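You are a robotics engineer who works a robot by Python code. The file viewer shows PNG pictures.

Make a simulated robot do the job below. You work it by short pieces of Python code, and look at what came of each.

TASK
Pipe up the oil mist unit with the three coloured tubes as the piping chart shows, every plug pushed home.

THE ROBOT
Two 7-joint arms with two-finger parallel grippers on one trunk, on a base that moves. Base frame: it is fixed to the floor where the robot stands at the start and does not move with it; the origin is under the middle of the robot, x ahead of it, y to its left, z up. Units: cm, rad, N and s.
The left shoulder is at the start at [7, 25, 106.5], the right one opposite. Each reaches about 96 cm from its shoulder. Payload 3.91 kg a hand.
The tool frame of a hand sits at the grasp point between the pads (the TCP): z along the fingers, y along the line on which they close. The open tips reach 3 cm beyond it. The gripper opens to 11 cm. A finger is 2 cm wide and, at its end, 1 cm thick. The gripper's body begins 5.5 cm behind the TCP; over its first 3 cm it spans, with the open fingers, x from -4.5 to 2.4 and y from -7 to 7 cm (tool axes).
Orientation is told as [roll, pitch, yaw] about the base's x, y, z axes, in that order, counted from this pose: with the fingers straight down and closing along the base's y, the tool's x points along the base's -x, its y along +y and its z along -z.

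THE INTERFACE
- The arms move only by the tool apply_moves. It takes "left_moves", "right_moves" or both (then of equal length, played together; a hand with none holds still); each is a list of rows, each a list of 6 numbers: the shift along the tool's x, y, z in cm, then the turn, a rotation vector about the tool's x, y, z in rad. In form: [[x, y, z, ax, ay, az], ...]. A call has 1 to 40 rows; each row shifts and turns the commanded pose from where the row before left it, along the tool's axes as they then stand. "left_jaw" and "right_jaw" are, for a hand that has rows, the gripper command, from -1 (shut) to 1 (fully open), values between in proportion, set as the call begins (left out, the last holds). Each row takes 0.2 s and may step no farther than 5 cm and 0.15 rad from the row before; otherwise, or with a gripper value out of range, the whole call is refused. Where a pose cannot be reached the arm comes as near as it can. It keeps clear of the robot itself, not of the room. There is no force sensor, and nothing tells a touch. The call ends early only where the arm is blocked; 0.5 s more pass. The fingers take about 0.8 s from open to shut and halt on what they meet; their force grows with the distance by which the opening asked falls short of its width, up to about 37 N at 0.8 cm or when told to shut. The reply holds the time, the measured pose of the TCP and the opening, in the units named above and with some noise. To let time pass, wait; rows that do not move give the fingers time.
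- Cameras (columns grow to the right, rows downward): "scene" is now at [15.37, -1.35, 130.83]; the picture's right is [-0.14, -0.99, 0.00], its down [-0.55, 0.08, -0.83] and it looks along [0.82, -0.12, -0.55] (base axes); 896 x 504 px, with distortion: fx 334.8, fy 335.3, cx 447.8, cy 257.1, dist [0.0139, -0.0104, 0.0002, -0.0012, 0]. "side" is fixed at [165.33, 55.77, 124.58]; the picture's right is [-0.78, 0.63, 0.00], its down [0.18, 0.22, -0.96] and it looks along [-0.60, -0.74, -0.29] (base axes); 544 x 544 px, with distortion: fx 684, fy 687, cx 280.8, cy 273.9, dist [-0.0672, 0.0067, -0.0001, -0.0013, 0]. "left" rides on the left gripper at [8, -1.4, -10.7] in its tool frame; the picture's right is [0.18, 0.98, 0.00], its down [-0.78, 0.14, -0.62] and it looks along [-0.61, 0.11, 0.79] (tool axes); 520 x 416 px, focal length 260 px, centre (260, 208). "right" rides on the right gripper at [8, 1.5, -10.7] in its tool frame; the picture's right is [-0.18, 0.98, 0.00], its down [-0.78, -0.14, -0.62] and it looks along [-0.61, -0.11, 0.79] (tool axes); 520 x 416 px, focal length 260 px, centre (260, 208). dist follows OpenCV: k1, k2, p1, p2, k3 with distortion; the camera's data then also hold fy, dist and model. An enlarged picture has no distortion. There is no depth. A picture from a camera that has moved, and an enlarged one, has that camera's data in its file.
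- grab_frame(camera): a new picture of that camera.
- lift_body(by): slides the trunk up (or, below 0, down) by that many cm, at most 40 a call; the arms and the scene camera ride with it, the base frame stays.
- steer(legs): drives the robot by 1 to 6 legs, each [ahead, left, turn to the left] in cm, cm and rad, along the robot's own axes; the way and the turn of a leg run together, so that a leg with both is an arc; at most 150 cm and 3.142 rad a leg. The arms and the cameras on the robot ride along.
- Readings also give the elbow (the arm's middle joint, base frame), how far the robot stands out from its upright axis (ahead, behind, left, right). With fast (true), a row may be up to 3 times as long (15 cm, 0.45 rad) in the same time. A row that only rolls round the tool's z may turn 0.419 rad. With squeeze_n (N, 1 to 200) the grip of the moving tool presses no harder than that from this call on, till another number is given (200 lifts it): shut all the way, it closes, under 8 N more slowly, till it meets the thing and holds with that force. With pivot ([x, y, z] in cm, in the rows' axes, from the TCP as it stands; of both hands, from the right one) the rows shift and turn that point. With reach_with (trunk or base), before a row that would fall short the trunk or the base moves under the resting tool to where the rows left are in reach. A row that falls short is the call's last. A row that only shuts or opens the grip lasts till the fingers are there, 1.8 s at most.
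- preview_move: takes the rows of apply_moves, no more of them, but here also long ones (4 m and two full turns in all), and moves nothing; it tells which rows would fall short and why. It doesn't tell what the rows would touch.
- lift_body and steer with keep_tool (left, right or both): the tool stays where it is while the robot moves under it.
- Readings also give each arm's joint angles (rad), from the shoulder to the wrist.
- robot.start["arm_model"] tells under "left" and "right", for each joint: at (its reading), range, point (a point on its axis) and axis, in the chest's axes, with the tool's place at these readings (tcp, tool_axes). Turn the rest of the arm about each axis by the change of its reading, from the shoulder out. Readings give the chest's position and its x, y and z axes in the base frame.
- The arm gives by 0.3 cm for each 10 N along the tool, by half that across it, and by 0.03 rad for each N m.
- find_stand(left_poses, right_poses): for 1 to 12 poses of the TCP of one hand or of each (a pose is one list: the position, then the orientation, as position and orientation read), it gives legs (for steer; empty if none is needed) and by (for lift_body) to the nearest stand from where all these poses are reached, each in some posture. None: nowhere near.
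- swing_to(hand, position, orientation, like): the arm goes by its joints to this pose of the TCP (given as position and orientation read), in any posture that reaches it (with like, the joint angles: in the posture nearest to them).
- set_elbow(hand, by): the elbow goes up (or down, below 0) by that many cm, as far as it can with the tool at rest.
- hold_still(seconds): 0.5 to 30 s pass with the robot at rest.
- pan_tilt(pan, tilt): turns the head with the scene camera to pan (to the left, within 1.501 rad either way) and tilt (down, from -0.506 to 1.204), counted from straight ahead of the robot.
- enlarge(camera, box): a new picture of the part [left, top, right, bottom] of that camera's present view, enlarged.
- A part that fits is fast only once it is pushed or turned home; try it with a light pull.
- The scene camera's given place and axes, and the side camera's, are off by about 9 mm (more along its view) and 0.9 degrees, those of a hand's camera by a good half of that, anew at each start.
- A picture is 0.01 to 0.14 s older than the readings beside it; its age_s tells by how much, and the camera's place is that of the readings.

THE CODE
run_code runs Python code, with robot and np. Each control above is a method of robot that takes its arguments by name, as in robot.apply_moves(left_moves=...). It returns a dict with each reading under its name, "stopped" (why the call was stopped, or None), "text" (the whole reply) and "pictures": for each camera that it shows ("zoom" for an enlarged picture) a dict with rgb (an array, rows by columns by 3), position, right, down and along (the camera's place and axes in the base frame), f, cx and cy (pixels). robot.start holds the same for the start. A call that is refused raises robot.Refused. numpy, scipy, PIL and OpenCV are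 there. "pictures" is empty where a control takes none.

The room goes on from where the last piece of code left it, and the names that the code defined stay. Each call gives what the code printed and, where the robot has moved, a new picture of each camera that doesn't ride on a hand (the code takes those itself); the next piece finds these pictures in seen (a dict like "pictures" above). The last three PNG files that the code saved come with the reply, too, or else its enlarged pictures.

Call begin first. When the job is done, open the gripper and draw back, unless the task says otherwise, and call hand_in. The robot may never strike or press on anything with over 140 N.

Request:
begin()

```text
The code runs in /workdir/runs/start0.
t: 0.0
left_position: [55.67, 26.21, 109.89]
left_orientation: [0.001, 0.003, 0.001]
left_width: 11.02
left_joint angles: [1.772, 0.813, -1.243, 1.721, 1.796, -2.011, 0.983]
left_elbow: [35.19, 52.63, 112.68]
right_position: [47.21, -16.81, 106.52]
right_orientation: [0.0, 0.001, -0.001]
right_width: 11.01
right_joint angles: [1.637, 0.695, -1.096, 2.005, -1.29, 2.011, -1.754]
right_elbow: [38.83, -49.25, 109.51]
trunk travel left (down, up): [-50.0, 44.0]
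robot x, y, heading: [0.05, 0.19, -0.003]
stands out: [61.3, 29.0, 61.0, 57.3]
chest position: [0.43, 0.04, 106.46]
chest axes: [[1.0, 0.0, -0.0039], [0.0, 1.0, -0.0003], [0.0039, 0.0003, 1.0]]
head pan, tilt: [-0.14, 0.585]
at 0 s; pictures: scene, side
```

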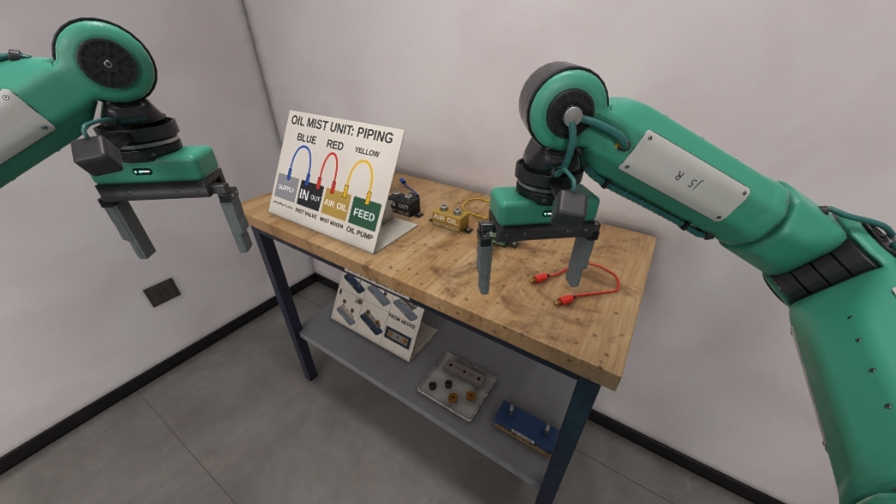

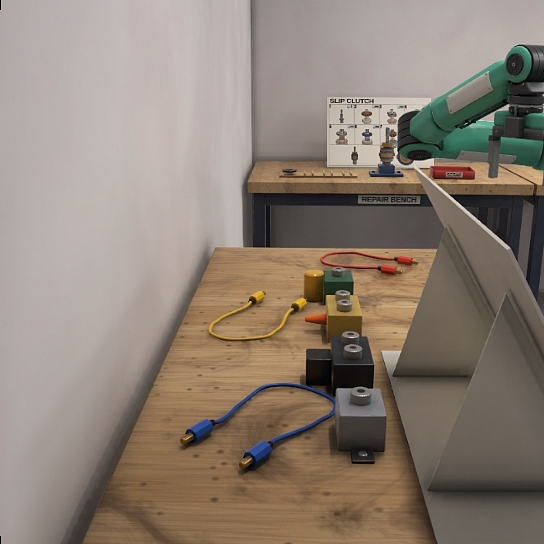

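```python
import json
print({k:v for k,v in robot.start.items() if k not in('pictures','text')})
from PIL import Image
def save(p,name):
    Image.fromarray(p['rgb']).save(name)
r=robot.enlarge(camera='scene',box=[255,100,425,260]); save(r['pictures']['zoom'],'a.png')
r=robot.enlarge(camera='scene',box=[370,160,640,320]); save(r['pictures']['zoom'],'b.png')
r=robot.enlarge(camera='side',box=[160,230,440,510]); save(r['pictures']['zoom'],'c.png')
print({k:v for k,v in r['pictures']['zoom'].items() if k!='rgb'}, r['pictures']['zoom']['rgb'].shape)
```

```text
{'stopped': None, 't': 0.0, 'left_position': [55.67, 26.21, 109.89], 'left_orientation': [0.001, 0.003, 0.001], 'left_width': 11.02, 'left_joint angles': [1.772, 0.813, -1.243, 1.721, 1.796, -2.011, 0.983], 'left_elbow': [35.19, 52.63, 112.68], 'right_position': [47.21, -16.81, 106.52], 'right_orientation': [0.0, 0.001, -0.001], 'right_width': 11.01, 'right_joint angles': [1.637, 0.695, -1.096, 2.005, -1.29, 2.011, -1.754], 'right_elbow': [38.83, -49.25, 109.51], 'trunk travel left (down, up)': [-50.0, 44.0], 'robot x, y, heading': [0.05, 0.19, -0.003], 'stands out': [61.3, 29.0, 61.0, 57.3], 'chest position': [0.43, 0.04, 106.46], 'chest axes': [[1.0, 0.0, -0.0039], [0.0, 1.0, -0.0003], [0.0039, 0.0003, 1.0]], 'head pan, tilt': [-0.14, 0.585], 'arm_model': {'left': {'at': [1.77168, 0.81297, -1.24215, 1.72159, 1.79525, -2.01114, 0.9821], 'range': [[-1.15192, 2.96706], [-0.40143, 2.56563], [-2.56563, 2.56563], [0.03491, 2.51327], [-2.86234, 2.86234], [-2.00713, 2.00713], [-3.00197, 3.00197]], 'point': [[6.58, 17.41, 0.06], [6.58, 24.97, 0.07], [14.66, 33.69, 1.75], [34.72, 52.72, 6.57], [42.15, 45.05, 12.07], [54.71, 26.12, 22.88], [54.75, 26.13, 17.38]], 'axis': [[0.0, -1.0, -0.0003], [-0.2033, -0.0003, 0.9791], [-0.673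, -0.7263, -0.1399], [0.4219, -0.2216, -0.8791], [-0.4995, 0.7524, -0.4294], [-0.8315, -0.5555, -0.0059], [-0.0068, -0.0004, 1.0]], 'slides': [False, False, False, False, False, False, False], 'tcp': [54.84, 26.13, 3.88], 'tool_axes': [[-1.0, -0.0002, -0.0068], [-0.0002, 1.0, 0.0004], [0.0068, 0.0004, -1.0]]}, 'right': {'at': [1.63729, 0.69394, -1.09694, 2.00573, -1.28945, 2.01027, -1.75458], 'range': [[-1.15192, 2.96706], [-0.40143, 2.56563], [-2.56563, 2.56563], [0.03491, 2.51327], [-2.86234, 2.86234], [-2.00713, 2.00713], [-3.00197, 3.00197]], 'point': [[6.58, -17.47, 0.05], [6.58, -25.03, 0.05], [15.78, -32.7, 0.7], [38.33, -49.25, 3.2], [42.09, -39.3, 8.77], [46.19, -16.91, 19.5], [46.22, -16.91, 14.0]], 'axis': [[0.0, -1.0, -0.0003], [0.0704, 0.0003, -0.9975], [0.7668, -0.6396, 0.054], [-0.3538, -0.351, 0.867], [0.1627, 0.8897, 0.4266], [-0.9831, 0.183, -0.0068], [0.0069, 0.0001, -1.0]], 'slides': [False, False, False, False, False, False, False], 'tcp': [46.32, -16.91, 0.5], 'tool_axes': [[-1.0, 0.0002, -0.0069], [0.0002, 1.0, 0.0001], [0.0069, 0.0001, -1.0]]}}}
{'position': array([165.33,  55.77, 124.58]), 'right': array([-0.7764,  0.6303,  0.    ]), 'down': array([ 0.182 ,  0.2242, -0.9574]), 'along': array([-0.6034, -0.7433, -0.2887]), 'f': 1314.0, 'cx': 234.0, 'cy': 85.4, 'age_s': 0.113} (544, 544, 3)
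at 0 s; pictures: a.png, b.png, c.png
```

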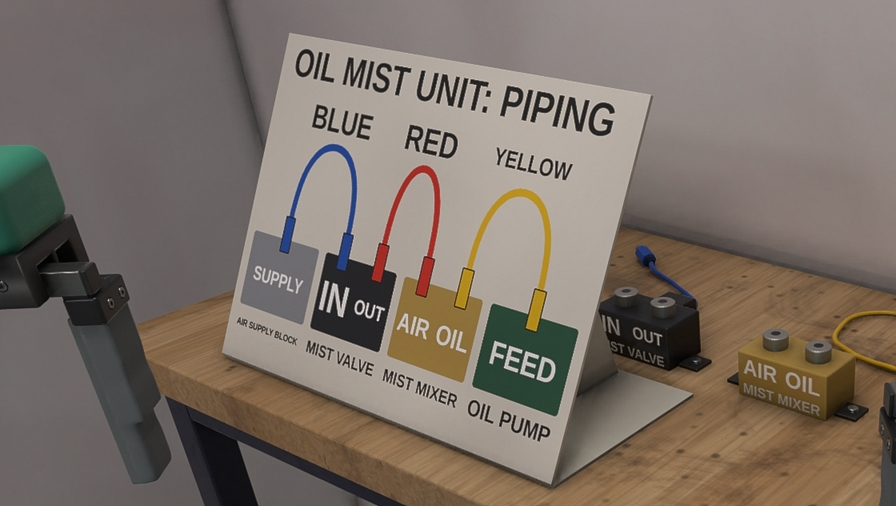

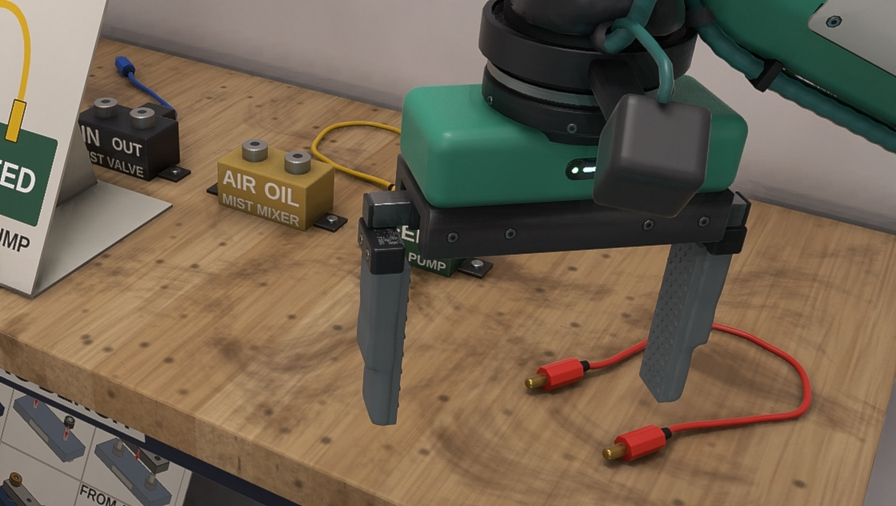

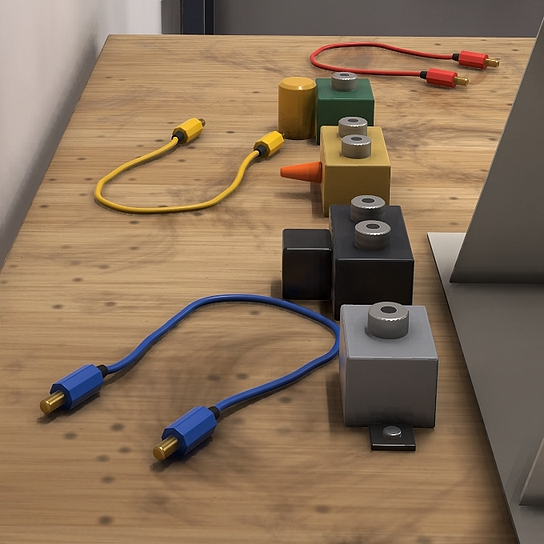

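```python
import cv2
from scipy.spatial.transform import Rotation as Rot
np.set_printoptions(precision=2,suppress=True,linewidth=150)
def ray(p,u,v):
    f=p['f']; fy=p.get('fy',f)
    x=(u-p['cx'])/f; y=(v-p['cy'])/fy
    if 'dist' in p and p['dist'] is not None:
        K=np.array([[f,0,p['cx']],[0,fy,p['cy']],[0,0,1.]])
        x,y=cv2.undistortPoints(np.array([[[u,v]]],float),K,np.array(p['dist'],float))[0,0]
    d=np.array(p['right'])*x+np.array(p['down'])*y+np.array(p['along'])
    return np.array(p['position'],float),d/np.linalg.norm(d)
def tri(*rs):
    A=np.zeros((3,3));b=np.zeros(3)
    for o,d in rs:
        M=np.eye(3)-np.outer(d,d);A+=M;b+=M@o
    x=np.linalg.solve(A,b)
    return x,np.array([np.linalg.norm(np.cross(x-o,d)) for o,d in rs])
def onz(p,u,v,z):
    o,d=ray(p,u,v); return o+d*(z-o[2])/d[2]
def proj(p,X):
    X=np.array(X,float)-np.array(p['position'])
    x,y,z=X@np.array(p['right']),X@np.array(p['down']),X@np.array(p['along'])
    x/=z;y/=z
    if 'dist' in p and p['dist'] is not None:
        k1,k2,p1,p2,k3=p['dist'];r2=x*x+y*y;s=1+k1*r2+k2*r2*r2+k3*r2**3
        x,y=x*s+2*p1*x*y+p2*(r2+2*x*x),y*s+p1*(r2+2*y*y)+2*p2*x*y
    return np.array([p['cx']+p['f']*x,p['cy']+p.get('fy',p['f'])*y])
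S=robot.start['pictures']['scene']; D=robot.start['pictures']['side']
print({k:v for k,v in S.items() if k!='rgb'})
zb=robot.enlarge(camera='scene',box=[370,160,640,320])['pictures']['zoom']
za=robot.enlarge(camera='scene',box=[255,100,425,260])['pictures']['zoom']
zc=robot.enlarge(camera='side',box=[160,230,440,510])['pictures']['zoom']
print('corner',tri(ray(S,656,236),ray(D,215,248)))
for n,a,b in [('IN',(105,102),(372,228)),('OUT',(142,112),(367,202)),('AIR',(255,144),(356,141)),('OIL',(297,157),(352,122)),('redtipA',(528,385),(465,82)),('redtipB',(606,456),(497,63))]:
    print(n,tri(ray(zb,*a),ray(zc,*b)))
print('chart top', tri(ray(S,404,129),ray(D,414,166)))
```

```text
{'position': array([ 15.37,  -1.35, 130.83]), 'right': array([-0.14, -0.99,  0.  ]), 'down': array([-0.55,  0.08, -0.83]), 'along': array([ 0.82, -0.12, -0.55]), 'f': 334.8, 'cx': 447.8, 'cy': 257.1, 'fy': 335.3, 'dist': array([ 0.01, -0.01,  0.  , -0.  ,  0.  ]), 'model': 'radial', 'age_s': 0.113}
corner (array([ 84.27, -67.08,  86.22]), array([0.17, 0.17]))
IN (array([109.47,   0.77,  91.7 ]), array([0.19, 0.19]))
OUT (array([106.62,  -2.56,  91.73]), array([0.18, 0.18]))
AIR (array([ 98.48, -11.95,  91.71]), array([0.14, 0.14]))
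OIL (array([ 95.66, -15.22,  91.71]), array([0.03, 0.03]))
redtipA (array([ 68.72, -26.69,  87.13]), array([0.17, 0.17]))
redtipB (array([ 61.15, -28.97,  87.22]), array([0.19, 0.19]))
chart top (array([ 95.7 ,  -2.53, 112.52]), array([0.19, 0.19]))
at 0 s; pictures: 005_zoom.png, 006_zoom.png, 007_zoom.png
```

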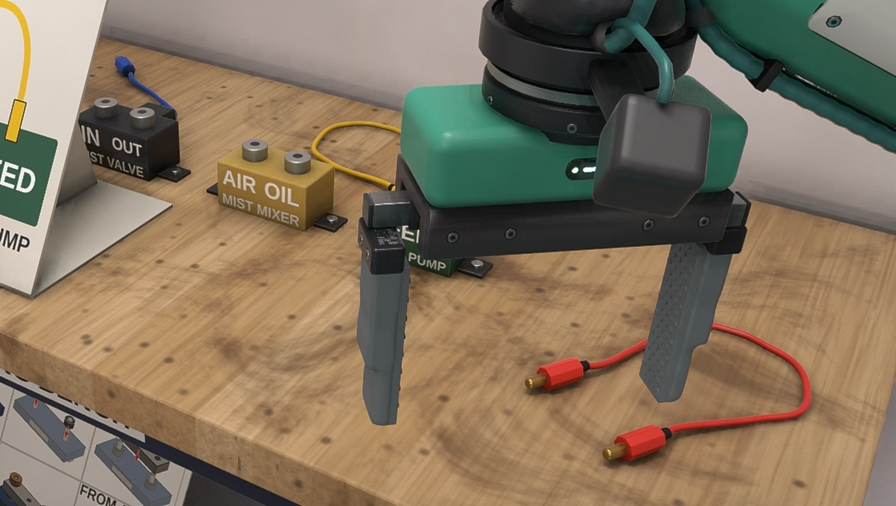

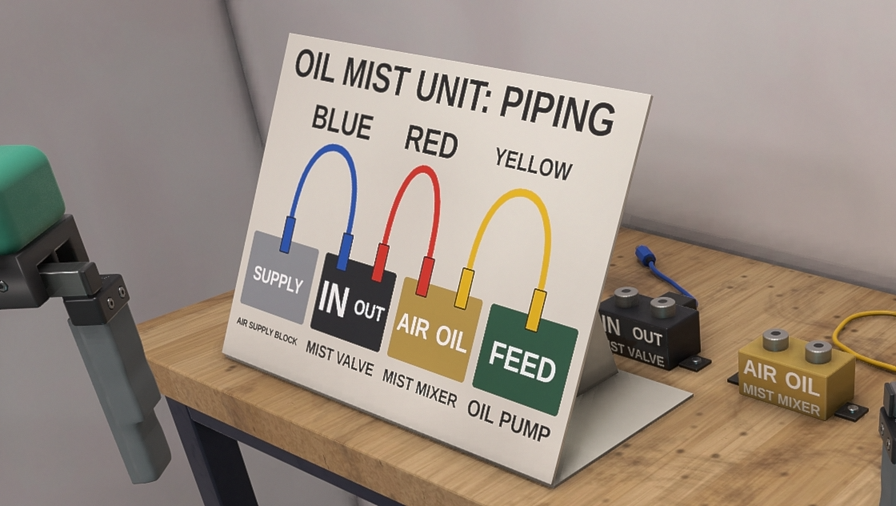

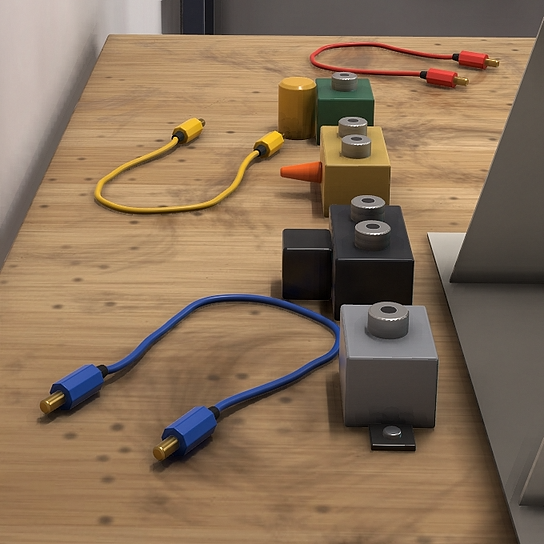

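```python
zt=86.3
pts={}
pts['front right']=onz(S,619,378,zt); pts['back right']=onz(S,656,236,zt); pts['front left']=onz(S,243,204,zt)
pts['back edge side']=onz(D,84,543,zt)
pts['chart fl']=onz(za,223,355,zt); pts['chart fr']=onz(za,553,486,zt); pts['chart br']=onz(za,692,396,zt); pts['chart br side']=onz(D,382,351,zt)
pts['chart bl?']=onz(D,430,543,zt)
pts['SUPPLY']=onz(zc,388,308,91.7); pts['FEED']=onz(zc,344,75,91.7)
pts['IN']=np.array([109.47,.77,91.7]);pts['OUT']=np.array([106.62,-2.56,91.73]);pts['AIR']=np.array([98.48,-11.95,91.7]);pts['OIL']=np.array([95.66,-15.22,91.7])
for n,(u,v) in dict(b1tip=(44,408),b1back=(103,371),b2tip=(159,454),b2back=(214,412),y1tip=(203,121),y1back=(178,136),y2tip=(284,135),y2back=(260,151),r1tip=(468,82),r1back=(424,75),r2tip=(499,63),r2back=(455,56),bloop=(240,297),yloop=(150,210),rloop=(312,58)).items(): pts[n]=onz(zc,u,v,87.2)
ey=pts['IN']-pts['OIL'];ey[2]=0;ey/=np.linalg.norm(ey); ex=np.array([ey[1],-ey[0],0])
print(ex,ey,np.arctan2(ex[1],ex[0]))
for k,v in pts.items(): print(k,v,'  bench:',np.array([v@ex,v@ey]))
r=robot.grab_frame(camera='right');save(r['pictures']['right'],'a.png')
r=robot.grab_frame(camera='left');save(r['pictures']['left'],'b.png')
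print({k:v for k,v in r['pictures']['left'].items() if k!='rgb'})
```

```text
[ 0.76 -0.65  0.  ] [0.65 0.76 0.  ] -0.7123738802311953
front right [ 44.35 -32.36  86.3 ]   bench: [54.72  4.5 ]
back right [ 83.88 -66.67  86.3 ]   bench: [107.06   4.37]
front left [119.91  48.4   86.3 ]   bench: [ 59.11 115.01]
back edge side [147.93   7.86  86.3 ]   bench: [106.82 102.64]
chart fl [112.7   38.75  86.3 ]   bench: [ 59.97 102.99]
chart fr [85.43  6.94 86.3 ]   bench: [60.12 61.09]
chart br [98.47 -4.56 86.3 ]   bench: [77.5  60.91]
chart br side [97.92 -4.53 86.3 ]   bench: [77.07 60.57]
chart bl? [125.11  26.33  86.3 ]   bench: [ 77.47 101.71]
SUPPLY [116.94   9.72  91.7 ]   bench: [82.15 83.8 ]
FEED [ 86.99 -25.2   91.7 ]   bench: [82.31 37.78]
IN [109.47   0.77  91.7 ]   bench: [82.34 72.14]
OUT [106.62  -2.56  91.73]   bench: [82.36 67.75]
AIR [ 98.48 -11.95  91.7 ]   bench: [82.34 55.33]
OIL [ 95.66 -15.22  91.7 ]   bench: [82.34 51.01]
b1tip [133.47   0.14  87.2 ]   bench: [100.91  87.35]
b1back [128.73  -1.22  87.2 ]   bench: [98.22 83.22]
b2tip [131.25   7.72  87.2 ]   bench: [94.29 91.63]
b2back [126.55   6.29  87.2 ]   bench: [91.67 87.48]
y1tip [ 96.41 -33.58  87.2 ]   bench: [94.91 37.6 ]
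y1back [100.65 -31.66  87.2 ]   bench: [96.87 41.83]
y2tip [ 93.29 -26.03  87.2 ]   bench: [87.61 41.28]
y2back [ 97.6  -24.17  87.2 ]   bench: [89.67 45.5 ]
r1tip [ 68.41 -26.72  87.2 ]   bench: [69.24 24.49]
r1back [ 69.98 -31.18  87.2 ]   bench: [73.34 22.14]
r2tip [ 60.61 -29.32  87.2 ]   bench: [65.03 17.43]
r2back [ 62.11 -34.06  87.2 ]   bench: [69.27 14.82]
bloop [116.58  -3.68  87.2 ]   bench: [90.63 73.42]
yloop [112.48 -19.32  87.2 ]   bench: [97.76 58.9 ]
rloop [ 74.46 -43.07  87.2 ]   bench: [84.5  16.08]
{'position': array([ 47.66,  24.68, 120.61]), 'right': array([-0.18,  0.98,  0.  ]), 'down': array([0.78, 0.14, 0.61]), 'along': array([ 0.6 ,  0.11, -0.79]), 'f': 259.6, 'cx': 260.0, 'cy': 208.0, 'age_s': 0.1}
at 0 s; pictures: a.png, b.png
```

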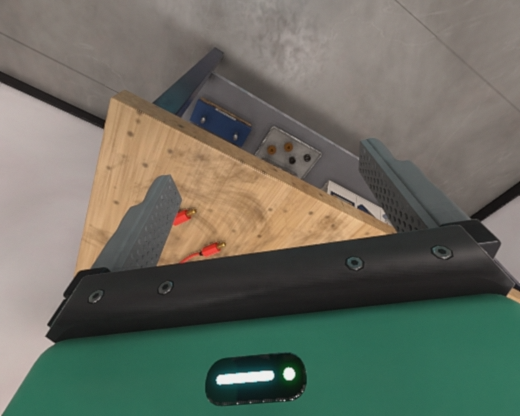

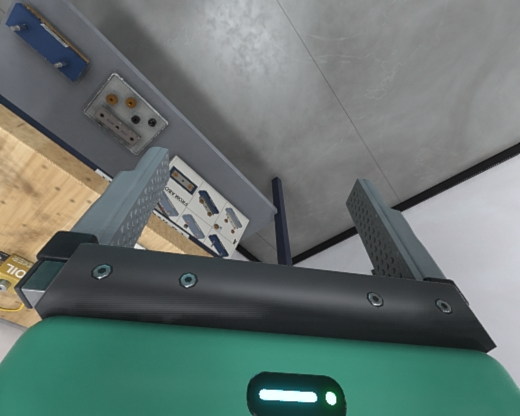

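```python
def show(r,keys=None):
    for k,v in r.items():
        if k in('pictures','text'): continue
        if keys is None or any(s in k for s in keys): print(k,v)
r=robot.lift_body(by=25); show(r)
ims=[]
for pan,tilt in [(1.2,0.7),(-1.3,0.7),(-0.3,1.2)]:
    robot.pan_tilt(pan=pan,tilt=tilt)
    p=robot.grab_frame(camera='scene')['pictures']['scene']; ims.append(p)
for i,p in enumerate(ims): save(p,f'{"abc"[i]}.png')
robot.pan_tilt(pan=-0.2,tilt=0.7)
```

```text
stopped None
t 3.7
left_position [55.77, 26.18, 134.85]
left_orientation [0.001, 0.003, 0.001]
left_width 11.02
left_joint angles [1.78, 0.815, -1.25, 1.719, 1.801, -2.011, 0.981]
left_elbow [34.99, 52.84, 137.83]
right_position [47.23, -16.85, 131.52]
right_orientation [0.0, 0.001, -0.001]
right_width 11.01
right_joint angles [1.644, 0.695, -1.1, 2.005, -1.283, 2.009, -1.752]
right_elbow [38.53, -49.12, 134.36]
trunk travel left (down, up) [-75.0, 19.0]
robot x, y, heading [0.05, 0.19, -0.003]
stands out [61.4, 29.0, 61.0, 57.3]
chest position [0.58, 0.05, 131.29]
chest axes [[1.0, 0.0, -0.0041], [0.0, 1.0, -0.0003], [0.0041, 0.0003, 1.0]]
head pan, tilt [-0.14, 0.585]
at 11 s; pictures: scene, side, a.png, b.png, c.png
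```

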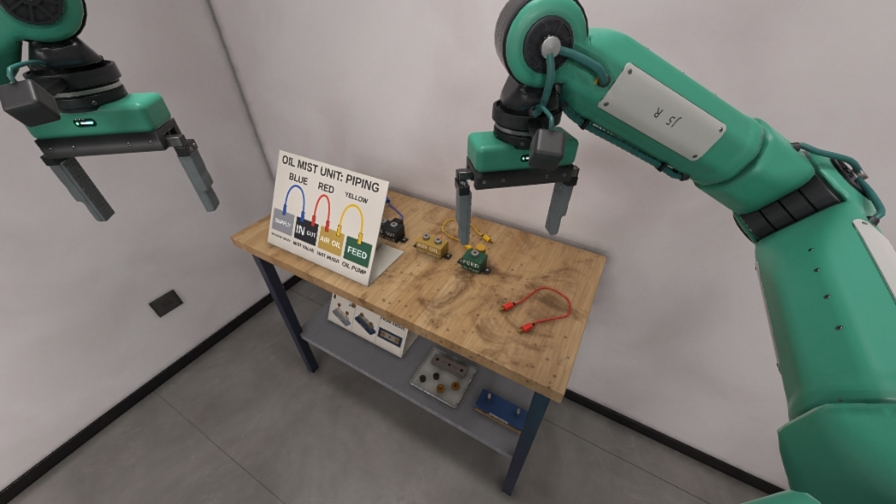

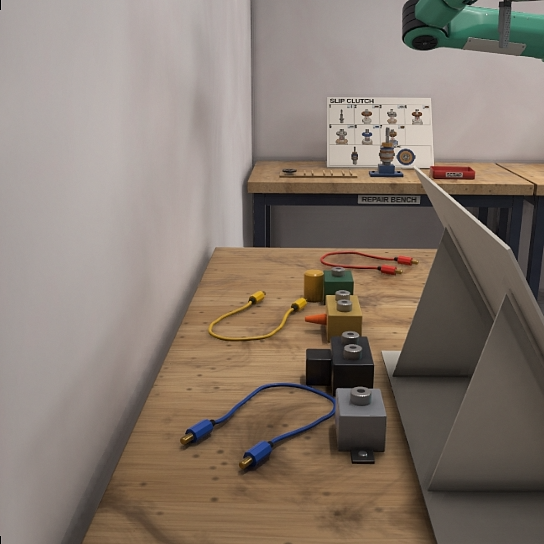

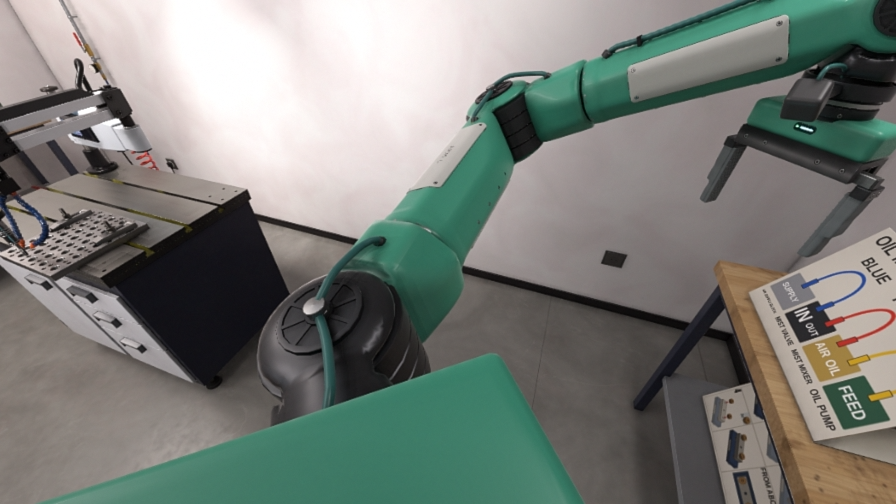

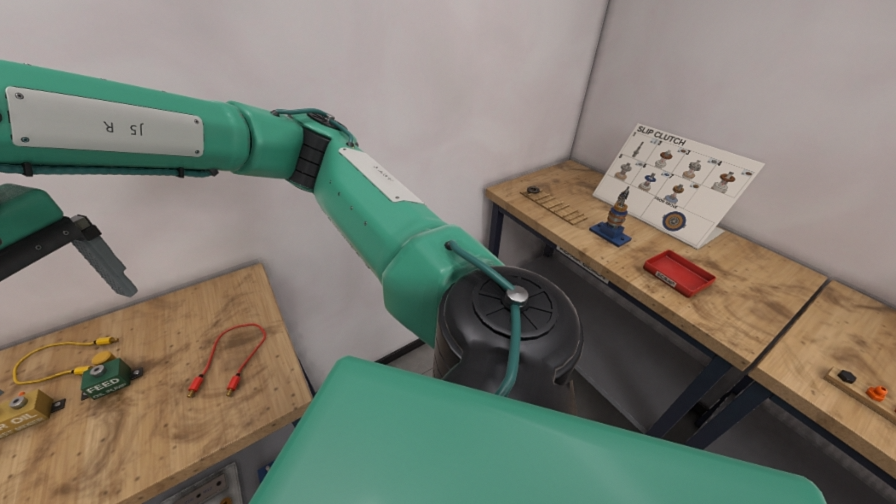

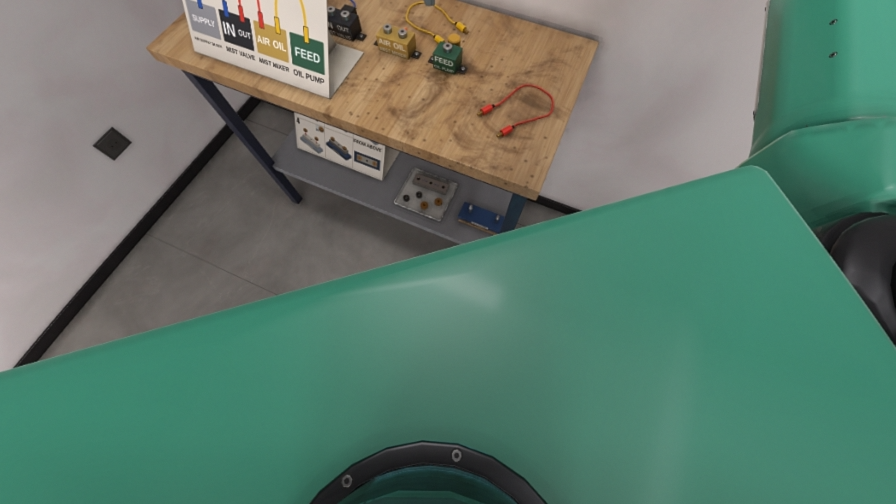

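```python
TH=-0.7124
RB=Rot.from_euler('z',TH).as_matrix()   # bench->base
def toB(v): return RB.T@np.array(v,float)
def toW(v): return RB@np.array(v,float)
S2=seen['scene']
for n,(u,v) in dict(w1=(580,396),w2=(775,495),l1=(20,485),l2=(265,305)).items(): print(n,toB(onz(S2,u,v,0)))
print('repair',toB(onz(ims[1],485,190,86)),toB(onz(ims[1],745,365,86)))
print('legs',toB(onz(S2,507,494,0)),toB(onz(S2,314,372,0)))
print('machine',toB(onz(ims[0],215,390,0)),toB(onz(ims[0],290,298,0)))
r=robot.steer(legs=[[0,0,TH+0.003]]); show(r,['robot','stands','stopped'])
r=robot.steer(legs=[[10,45,0]]); show(r)
robot.pan_tilt(pan=0,tilt=0.75)
```

```text
w1 [113.03  -8.11   0.  ]
w2 [109.3  -84.03   0.  ]
l1 [-34.34 177.19   0.  ]
l2 [ 77.93 172.14   0.  ]
repair [106.95 -83.87  86.  ] [  9.72 -82.7   86.  ]
legs [58.93  7.74  0.  ] [ 59.98 112.41   0.  ]
machine [-133.98   53.06    0.  ] [-140.56  114.78    0.  ]
stopped None
robot x, y, heading [-0.38, 0.38, -0.721]
stands out [61.4, 29.0, 61.1, 57.2]
stopped None
t 16.9
left_position [96.23, 9.88, 134.84]
left_orientation [-0.003, 0.002, -0.719]
left_width 11.02
left_joint angles [1.78, 0.813, -1.248, 1.719, 1.801, -2.011, 0.981]
left_elbow [98.04, 43.39, 137.85]
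right_position [61.3, -16.9, 131.58]
right_orientation [-0.001, 0.003, -0.719]
right_width 11.01
right_joint angles [1.646, 0.695, -1.1, 2.004, -1.281, 2.011, -1.752]
right_elbow [33.45, -35.68, 134.38]
trunk travel left (down, up) [-74.8, 19.2]
robot x, y, heading [37.23, 26.64, -0.716]
stands out [61.5, 29.0, 61.1, 57.2]
chest position [37.4, 26.68, 131.26]
chest axes [[0.752, -0.6592, -0.0043], [0.6592, 0.752, -0.001], [0.0039, -0.0021, 1.0]]
head pan, tilt [-0.201, 0.7]
at 18 s; pictures: scene, side
```

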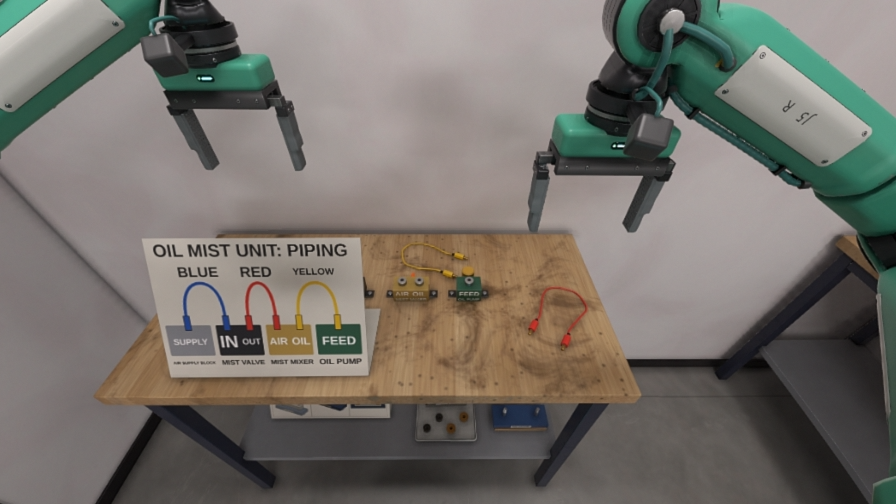

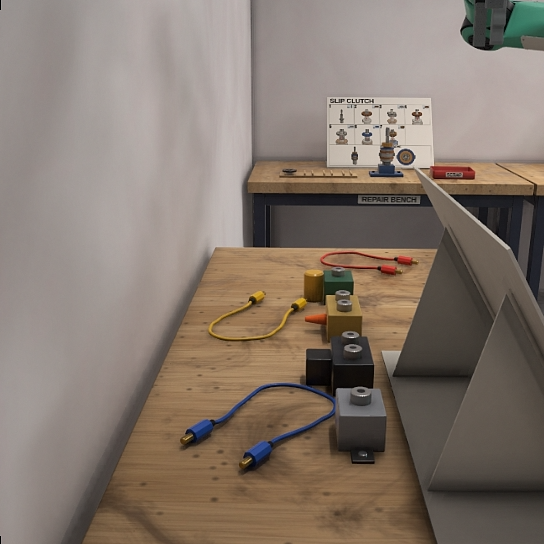

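```python
R0=np.diag([-1.,1,-1])
def o2R(o): return Rot.from_euler('xyz',o).as_matrix()@R0
def R2o(R): return Rot.from_matrix(R@R0).as_euler('xyz')
ST={}
def upd(r):
    for k,v in r.items():
        if k not in('pictures','text'): ST[k]=v
    return r
def state(): return upd(robot.hold_still(seconds=0.5))
def pose(h):  # in bench frame
    return toB(ST[h+'_position']), RB.T@o2R(ST[h+'_orientation'])
def camB(p):
    q=dict(p)
    for k in('position','right','down','along'): q[k]=toB(p[k])
    return q
def grab(c): return camB(robot.grab_frame(camera=c)['pictures'][c])
def zoom(c,box): return camB(robot.enlarge(camera=c,box=[int(round(b)) for b in box])['pictures']['zoom'])
AM=robot.start['arm_model']
def chest():
    return toB(ST['chest position']), RB.T@np.array(ST['chest axes']).T
def fk(h,q,ch=None):
    m=AM[h]; R=np.eye(3); t=np.zeros(3); P=[];A=[]
    for i in range(7):
        a=np.array(m['axis'][i]);a=a/np.linalg.norm(a);p=np.array(m['point'][i])
        P.append(R@p+t);A.append(R@a)
        Ri=Rot.from_rotvec(a*(q[i]-m['at'][i])).as_matrix()
        t=R@(p-Ri@p)+t; R=R@Ri
    tcp=R@np.array(m['tcp'])+t; Rt=R@np.array(m['tool_axes']).T
    c,C=ch if ch is not None else chest()
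    return C@tcp+c, C@Rt, np.array(P)@C.T+c, np.array(A)@C.T
state()
for h in('left','right'):
    print(pose(h)); print(fk(h,ST[h+'_joint angles'])[:3])
print(chest())
z1=zoom('scene',[515,275,605,360]);save(z1,'a.png')
z2=zoom('scene',[380,230,500,310]);save(z2,'b.png')
z3=zoom('side',[175,400,285,490]);save(z3,'c.png')
```

```text
(array([ 66.36,  70.23, 134.73]), array([[-1.  ,  0.01, -0.  ],
       [ 0.01,  1.  , -0.  ],
       [ 0.  , -0.  , -1.  ]]))
(array([ 65.84,  70.25, 135.14]), array([[-1.  ,  0.01,  0.  ],
       [ 0.01,  1.  , -0.  ],
       [-0.  , -0.  , -1.  ]]), array([[ 17.53,  61.88, 131.29],
       [ 17.59,  69.44, 131.3 ],
       [ 25.73,  78.1 , 133.01],
       [ 45.92,  96.98, 137.9 ],
       [ 53.31,  89.26, 143.38],
       [ 65.79,  70.24, 154.14],
       [ 65.81,  70.25, 148.64]]))
(array([ 57.38,  27.3 , 131.53]), array([[-1.  ,  0.01, -0.  ],
       [ 0.01,  1.  ,  0.  ],
       [ 0.  ,  0.  , -1.  ]]))
(array([ 56.89,  27.22, 131.84]), array([[-1.  ,  0.01,  0.  ],
       [ 0.01,  1.  , -0.  ],
       [-0.  , -0.  , -1.  ]]), array([[ 17.27,  27.  , 131.29],
       [ 17.21,  19.44, 131.29],
       [ 26.34,  11.69, 131.99],
       [ 48.74,  -5.05, 134.59],
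       [ 52.58,   4.88, 140.15],
       [ 56.86,  27.25, 150.84],
       [ 56.86,  27.24, 145.34]]))
(array([ 10.82,  44.52, 131.26]), array([[ 1.  ,  0.01,  0.  ],
       [-0.01,  1.  ,  0.  ],
       [-0.  , -0.  ,  1.  ]]))
at 19 s; pictures: scene, side, a.png, b.png, c.png
```

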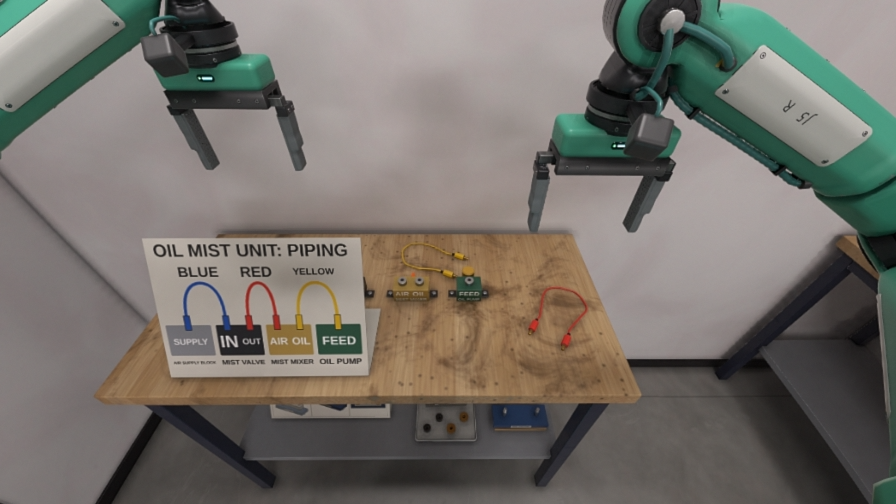

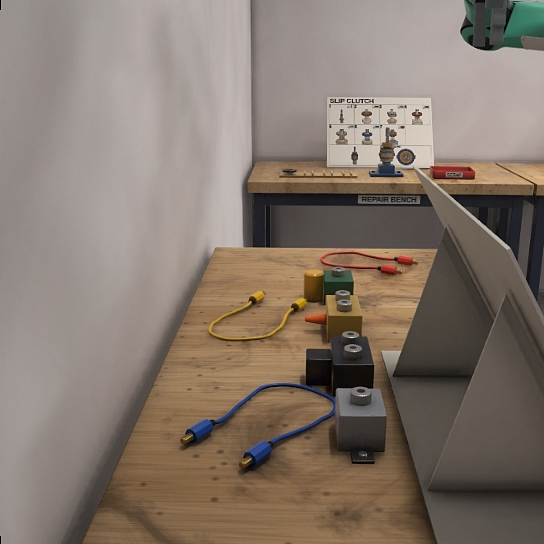

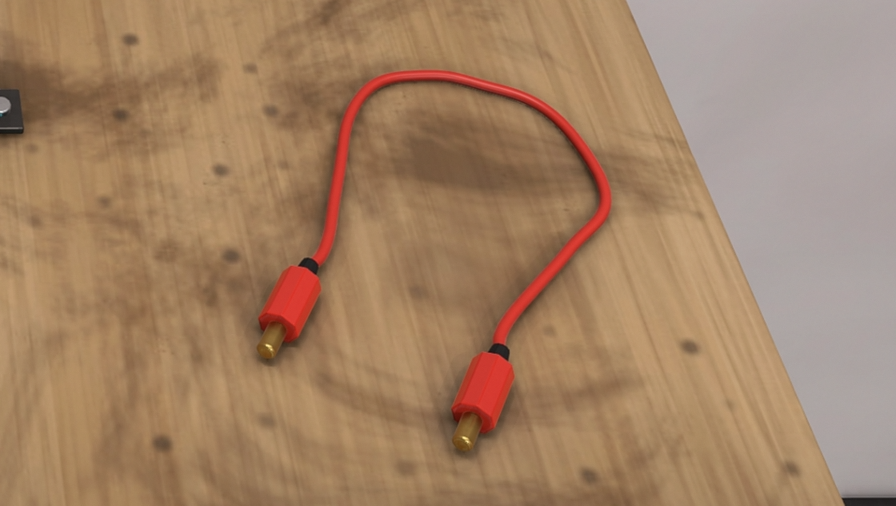

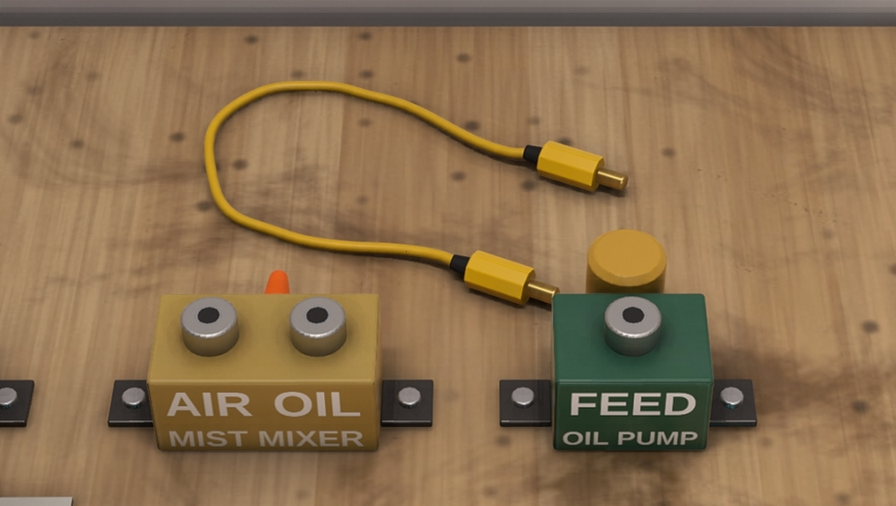

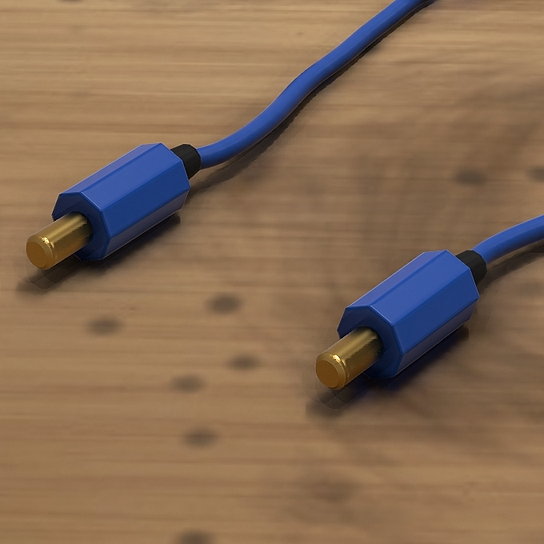

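```python
from scipy.optimize import least_squares
from scipy.spatial.transform import Slerp
DOWN=np.array([0,0,-1.])
def unit(v): v=np.array(v,float); return v/np.linalg.norm(v)
def gR(a,n,th):
    a=unit(a); n=np.array(n,float); n=unit(n-(n@a)*a)
    z=np.cos(th)*a+np.sin(th)*n; x=np.sin(th)*a-np.cos(th)*n
    return np.column_stack([x,np.cross(z,x),z])
def hd(deg): return np.array([np.cos(np.radians(deg)),np.sin(np.radians(deg)),0])
def ik(h,p,R,q0,ch=None,w=0.0):
    rg=np.array(AM[h]['range']); q0=np.clip(q0,rg[:,0]+.021,rg[:,1]-.021)
    q=q0.copy()
    for it in range(80):
        t,Rt,P,A=fk(h,q,ch)
        e=np.r_[p-t,30*Rot.from_matrix(R@Rt.T).as_rotvec()]
        if np.linalg.norm(e)<0.02: break
        J=np.vstack([np.cross(A,t-P).T,30*A.T])
        dq=J.T@np.linalg.solve(J@J.T+2*np.eye(6),e)
        m=np.abs(dq).max()
        if m>0.4: dq*=0.4/m
        q=np.clip(q+dq,rg[:,0]+.02,rg[:,1]-.02)
    return q,np.linalg.norm(e)
def margin(h,q):
    rg=np.array(AM[h]['range']); return np.minimum(q-rg[:,0],rg[:,1]-q).min()
# chart as point cloud (bench frame)
CH=np.array([[60+14.1*s,y,86.3+26.2*s] for s in np.linspace(0,1,15) for y in np.linspace(61,103,22)]+[[77-6*s,y,86.3+20.5*s] for s in np.linspace(0,1,12) for y in np.linspace(68,96,15)])
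def segd(P,a,b):
    d=b-a; s=np.clip((P-a)@d/(d@d),0,1); return np.linalg.norm(P-(a+s[:,None]*d),axis=1).min()
def clear(h,q,ch=None):
    t,Rt,P,A=fk(h,q,ch)
    c=min(segd(CH,P[1],P[3])-7,segd(CH,P[3],P[5])-6,segd(CH,P[5],t-9*Rt[:,2])-5.5)
    L=(CH-t)@Rt; d=np.maximum(np.maximum(np.array([-4.5,-7.5,-13])-L,L-np.array([3,7.5,-5.5])),0); c=min(c,np.linalg.norm(d,axis=1).min())
    cam=t+Rt@np.array([8,1.5 if h=='right' else -1.4,-11.5]); c=min(c,np.linalg.norm(CH-cam,axis=1).min()-3)
    wall=109-max(P[3][0]+7,P[5][0]+6.5,cam[0]+3)
    tab=min(P[3][2]-7,P[5][2]-6.5)-86.3
    return c,wall,tab
def sols(h,p,R,ch=None,n=25,seed=0):
    rng=np.random.default_rng(seed); rg=np.array(AM[h]['range']); out=[]
    for i in range(n):
        q0=rng.uniform(rg[:,0],rg[:,1]); q0[:4]=np.array(AM[h]['at'][:4])+rng.normal(0,.5,4)
        q,e=ik(h,p,R,q0,ch)
        if e<0.05: out.append((min(margin(h,q)*15,min(clear(h,q,ch))),q))
    out.sort(key=lambda x:-x[0]); return out
GZ=2.2
th=np.radians(55)
PORT=dict(SUPPLY=[82.3,83.8],IN=[82.3,72.14],OUT=[82.3,67.75],AIR=[82.3,55.33],OIL=[82.3,51.0],FEED=[82.3,37.8])
import time;t0=time.time()
def rep(name,h,G,R,ch):
    s=sols(h,np.array(G)-GZ*R[:,2],R,ch,n=14)
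    if not s: print(name,'none');return
    q=s[0][1];print(name,len(s),q,'marg %.2f'%margin(h,q),np.array(clear(h,q,ch)),'elbow',fk(h,q,ch)[2][3])
for cx,cy,cz in [(18,55,131)]:
    ch=(np.array([cx,cy,cz]),np.eye(3)); print('chest',ch[0])
    rep('pick y1','right',[96,39.7,87.2],gR([-.42,-.9,0],DOWN,th),ch)
    rep('pick r1','right',[71.5,23.2,87.2],gR([-.87,.5,0],DOWN,th),ch)
    rep('pick b1','right',[99.5,85,87.2],gR([.54,.84,0],DOWN,th),ch)
    rep('pick b1 L','left',[99.5,85,87.2],gR([.54,.84,0],DOWN,th),ch)
    rep('FEED 0','right',PORT['FEED']+[94],gR(DOWN,hd(0),th),ch)
    rep('FEED 45','right',PORT['FEED']+[94],gR(DOWN,hd(45),th),ch)
    rep('AIR 20','right',PORT['AIR']+[94],gR(DOWN,hd(20),th),ch)
    for a in(120,135,160): rep('OUT %d'%a,'right',PORT['OUT']+[94],gR(DOWN,hd(a),th),ch)
    for a in(120,135): rep('SUP %d'%a,'right',PORT['SUPPLY']+[94],gR(DOWN,hd(a),th),ch)
print(time.time()-t0)
```

```text
chest [ 18  55 131]
pick y1 none
pick r1 9 [ 1.33  0.78 -1.9   1.26 -1.07  1.41 -2.29] marg 0.60 [34.01 20.46 11.77] elbow [ 53.29   3.14 123.29]
pick b1 none
pick b1 L 13 [ 1.48  0.13 -2.55  0.72 -1.54  0.93  1.84] marg 0.02 [-1.04  8.38 11.77] elbow [ 64.13  83.86 126.04]
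FEED 0 5 [ 0.89  0.73 -1.41  1.9   0.04 -1.17  1.43] marg 0.61 [15.71 37.58 13.35] elbow [ 49.     4.8  111.68]
FEED 45 13 [ 0.84  0.9  -1.26  1.77  0.98 -0.43  0.13] marg 0.75 [21.18 32.49 13.35] elbow [ 44.55  -0.25 113.94]
AIR 20 5 [ 0.98  0.45 -1.52  1.76  0.1  -1.03  1.29] marg 0.75 [ 2.01 36.53 13.35] elbow [ 55.32  14.19 110.79]
OUT 120 11 [ 1.3  -0.02 -1.88  0.63 -0.45  1.23  1.32] marg 0.38 [ 8.13 11.52 13.35] elbow [ 63.    32.78 120.06]
OUT 135 none
OUT 160 none
SUP 120 none
SUP 135 none
7.71416449546814
at 19 s; pictures: none, as the robot has not moved
```

```python
def rows_to(p0,R0_,p1,R1,step=3.0,astep=0.1,piv=GZ,nmin=1):
    g0=p0+piv*R0_[:,2]; g1=p1+piv*R1[:,2]
    rv=Rot.from_matrix(R0_.T@R1).as_rotvec()
    n=max(nmin,int(np.ceil(max(np.linalg.norm(g1-g0)/step,np.linalg.norm(rv)/astep))))
    rows=[];p,R=p0,R0_
    for i in range(1,n+1):
        Rn=R0_@Rot.from_rotvec(rv*i/n).as_matrix(); pn=g0+(g1-g0)*i/n-piv*Rn[:,2]
        rows.append([float(x) for x in np.r_[R.T@(pn-p),Rot.from_matrix(R.T@Rn).as_rotvec()]]); p,R=pn,Rn
    return rows
def path_rows(h,wps,**kw):
    p,R=pose(h); rows=[]
    for p1,R1 in wps:
        p1=np.array(p1,float); R1=R if R1 is None else R1
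        rows+=rows_to(p,R,p1,R1,**kw); p,R=p1,R1
    return rows,p,R
def send(h,rows,jaw=None,**kw):
    for i in range(0,len(rows),40):
        a={h+'_moves':rows[i:i+40]}
        if jaw is not None: a[h+'_jaw']=float(jaw)
        r=upd(robot.apply_moves(**a,**kw))
        if r['stopped']: print('STOPPED',r['stopped']); return r
    return r
def go(h,wps,jaw=None,quiet=False,**kw):
    rows,p,R=path_rows(h,wps,**kw)
    r=send(h,rows,jaw)
    pm,Rm=pose(h)
    if not quiet: print(h,'at',pm,'err',pm-p,'rot err',np.degrees(Rot.from_matrix(Rm@R.T).as_rotvec()),'w',ST[h+'_width'],'q',np.array(ST[h+'_joint angles']),'elb',toB(ST[h+'_elbow']))
    return r
def prev(h,wps):
    rows,p,R=path_rows(h,wps,step=4.5,astep=0.14)
    r=robot.preview_move(**{h+'_moves':rows[:40]}); print(len(rows),r['text'][:700]); return r
p,R=pose('left')
R1=Rot.from_euler('y',0.7).as_matrix()@R
print(R1)
prev('left',[([60,70,122],R1)])
```

```text
[[-0.76  0.   -0.64]
 [ 0.01  1.   -0.  ]
 [ 0.64 -0.01 -0.76]]
5 every row is in reach
at 19 s; pictures: scene, side
```

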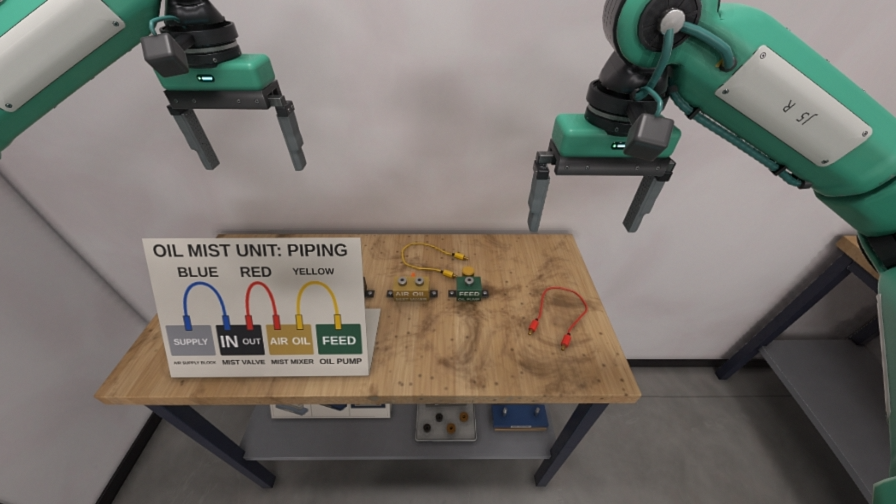

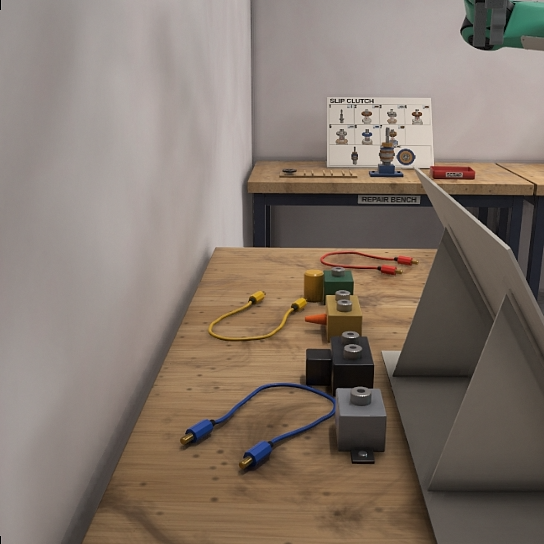

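```python
go('left',[([50,66,126],R1)])
p=grab('left');save(p,'a.png');pl=p
```

```text
left at [ 49.73  66.16 126.6 ] err [-0.27  0.16  0.6 ] rot err [0.11 0.17 0.19] w 11.02 q [ 1.9   0.88 -1.7   2.    2.46 -1.87  1.23] elb [ 43.52  98.85 140.12]
at 21 s; pictures: scene, side, a.png
```

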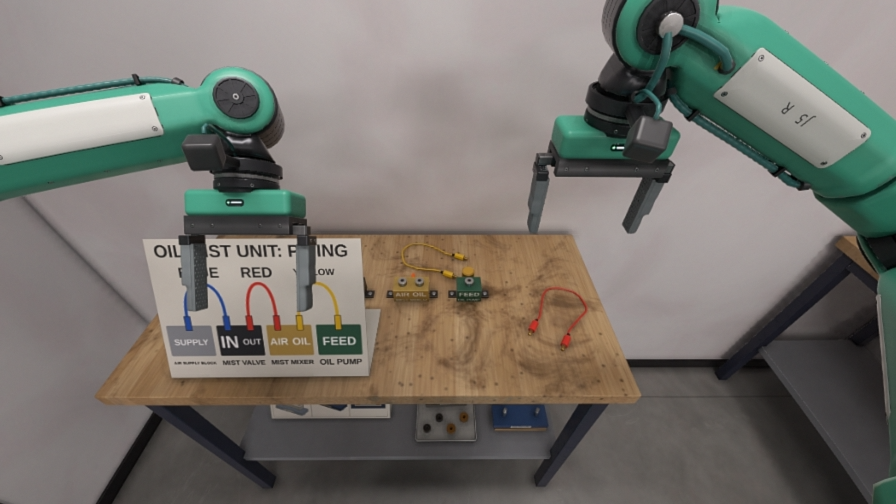

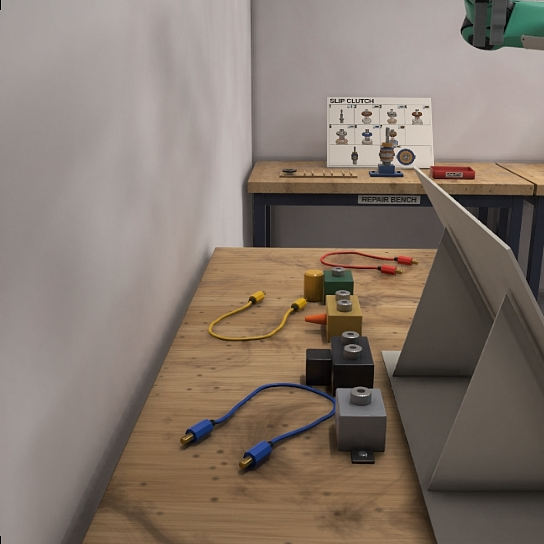

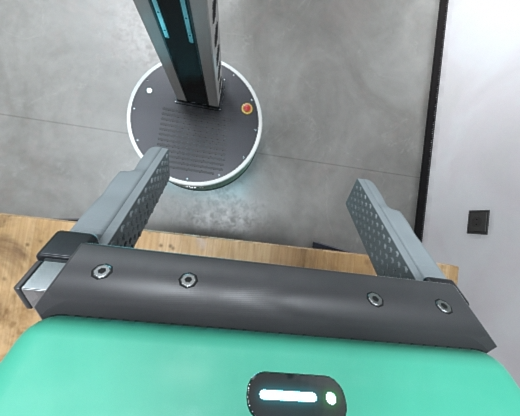

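```python
for zz in (20,30): print([onz(pl,u,v,zz) for u,v in [(127,120),(263,122),(195,188),(195,58)]])
t0=time.time()
for cx,cy,cz in [(25,55,122),(25,70,122)]:
    ch=(np.array([cx,cy,cz]),np.eye(3)); print('chest',ch[0])
    rep('pick y1','right',[96,39.7,87.2],gR([-.42,-.9,0],DOWN,th),ch)
    rep('pick y2','right',[88.6,43.4,87.2],gR([-.42,-.9,0],DOWN,th),ch)
    rep('pick b1','right',[99.5,85,87.2],gR([.54,.84,0],DOWN,th),ch)
    rep('FEED 0','right',PORT['FEED']+[94],gR(DOWN,hd(0),th),ch)
    rep('FEED 45','right',PORT['FEED']+[94],gR(DOWN,hd(45),th),ch)
    for a in(120,135,160): rep('OUT %d'%a,'right',PORT['OUT']+[94],gR(DOWN,hd(a),th),ch)
    for a in(120,135): rep('SUP %d'%a,'right',PORT['SUPPLY']+[94],gR(DOWN,hd(a),th),ch)
print(time.time()-t0)
```

```text
[array([14.41, 13.47, 20.  ]), array([ 4.48, 73.55, 20.  ]), array([39.99, 47.08, 20.  ]), array([-19.45,  38.39,  20.  ])]
[array([17.43, 17.75, 30.  ]), array([ 8.32, 72.82, 30.  ]), array([40.87, 48.56, 30.  ]), array([-13.61,  40.59,  30.  ])]
chest [ 25  55 122]
pick y1 6 [ 1.35  0.01 -1.67  0.61  1.22 -1.87 -0.53] marg 0.14 [17.38  1.37 11.77] elbow [ 70.62  31.54 113.22]
pick y2 8 [ 1.42  0.12 -1.82  1.03  1.46 -1.87 -0.2 ] marg 0.14 [14.    8.77 11.77] elbow [ 71.03  27.29 115.63]
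pick b1 none
FEED 0 5 [ 1.01  0.83 -1.45  2.22  0.15 -1.41  1.46] marg 0.29 [15.71 37.57 13.35] elbow [ 55.97   1.86 107.24]
FEED 45 13 [ 0.96  1.08 -1.31  2.1   0.84 -0.54  0.43] marg 0.41 [21.18 32.49 13.35] elbow [ 48.68  -4.44 110.73]
OUT 120 11 [ 1.02  0.16 -1.08  1.21  1.83 -1.37 -1.25] marg 0.56 [ 8.14 11.52  8.99] elbow [ 66.13  25.49 102.29]
OUT 135 11 [ 1.47  0.07 -1.88  0.98 -0.47  1.29  1.37] marg 0.48 [ 9.87  7.92 13.35] elbow [ 71.36  28.9  117.48]
OUT 160 6 [ 1.4  -0.22 -1.87  0.46 -0.59  1.83  1.04] marg 0.17 [ 7.84  3.88 13.35] elbow [ 69.58  40.65 115.25]
SUP 120 11 [ 1.17 -0.21 -1.26  0.78  1.94 -1.23 -1.34] marg 0.19 [ 3.72 11.52 13.36] elbow [ 67.57  40.06 107.66]
SUP 135 none
chest [ 25  70 122]
pick y1 7 [ 1.39  0.32 -1.75  0.84  1.26 -1.8  -0.59] marg 0.21 [15.69  1.39 11.78] elbow [ 69.54  34.32 114.95]
pick y2 12 [ 1.41  0.43 -1.78  1.23  1.34 -1.85 -0.31] marg 0.16 [12.91  8.77 11.77] elbow [ 68.19  29.99 115.73]
pick b1 9 [ 1.19  0.01 -1.36  0.95 -1.93  0.9  -0.11] marg 0.41 [ 1.22  5.96 11.77] elbow [ 68.91  46.71 107.61]
FEED 0 5 [ 1.01  1.23 -1.45  2.23  0.21 -1.01  1.42] marg 0.28 [15.71 37.57 13.35] elbow [ 44.61   7.89 114.29]
FEED 45 7 [ 0.38  1.26 -0.64  1.97  1.55 -0.55 -0.42] marg 0.54 [21.18 32.49 13.36] elbow [ 38.06   7.22 110.33]
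OUT 120 9 [ 1.08  0.5  -1.19  1.38  2.06 -1.37 -1.38] marg 0.64 [ 8.14 11.52 12.38] elbow [ 63.74  27.58 105.68]
OUT 135 9 [ 1.55  0.37 -2.    1.2  -0.41  1.33  1.24] marg 0.57 [ 9.86  7.93 13.36] elbow [ 69.54  32.27 120.62]
OUT 160 9 [ 1.51  0.16 -1.99  0.91 -0.52  1.73  0.97] marg 0.28 [ 8.5   3.88 13.35] elbow [ 71.27  40.43 119.12]
SUP 120 11 [ 1.12  0.17 -1.24  1.2   1.97 -1.27 -1.28] marg 0.57 [ 4.23 11.52 12.03] elbow [ 67.64  39.99 105.33]
SUP 135 11 [ 1.17  0.05 -1.26  0.96  2.04 -1.52 -1.54] marg 0.45 [ 2.96  7.93 13.36] elbow [ 68.78  44.93 107.19]
7.707016468048096
at 21 s; pictures: none, as the robot has not moved
```

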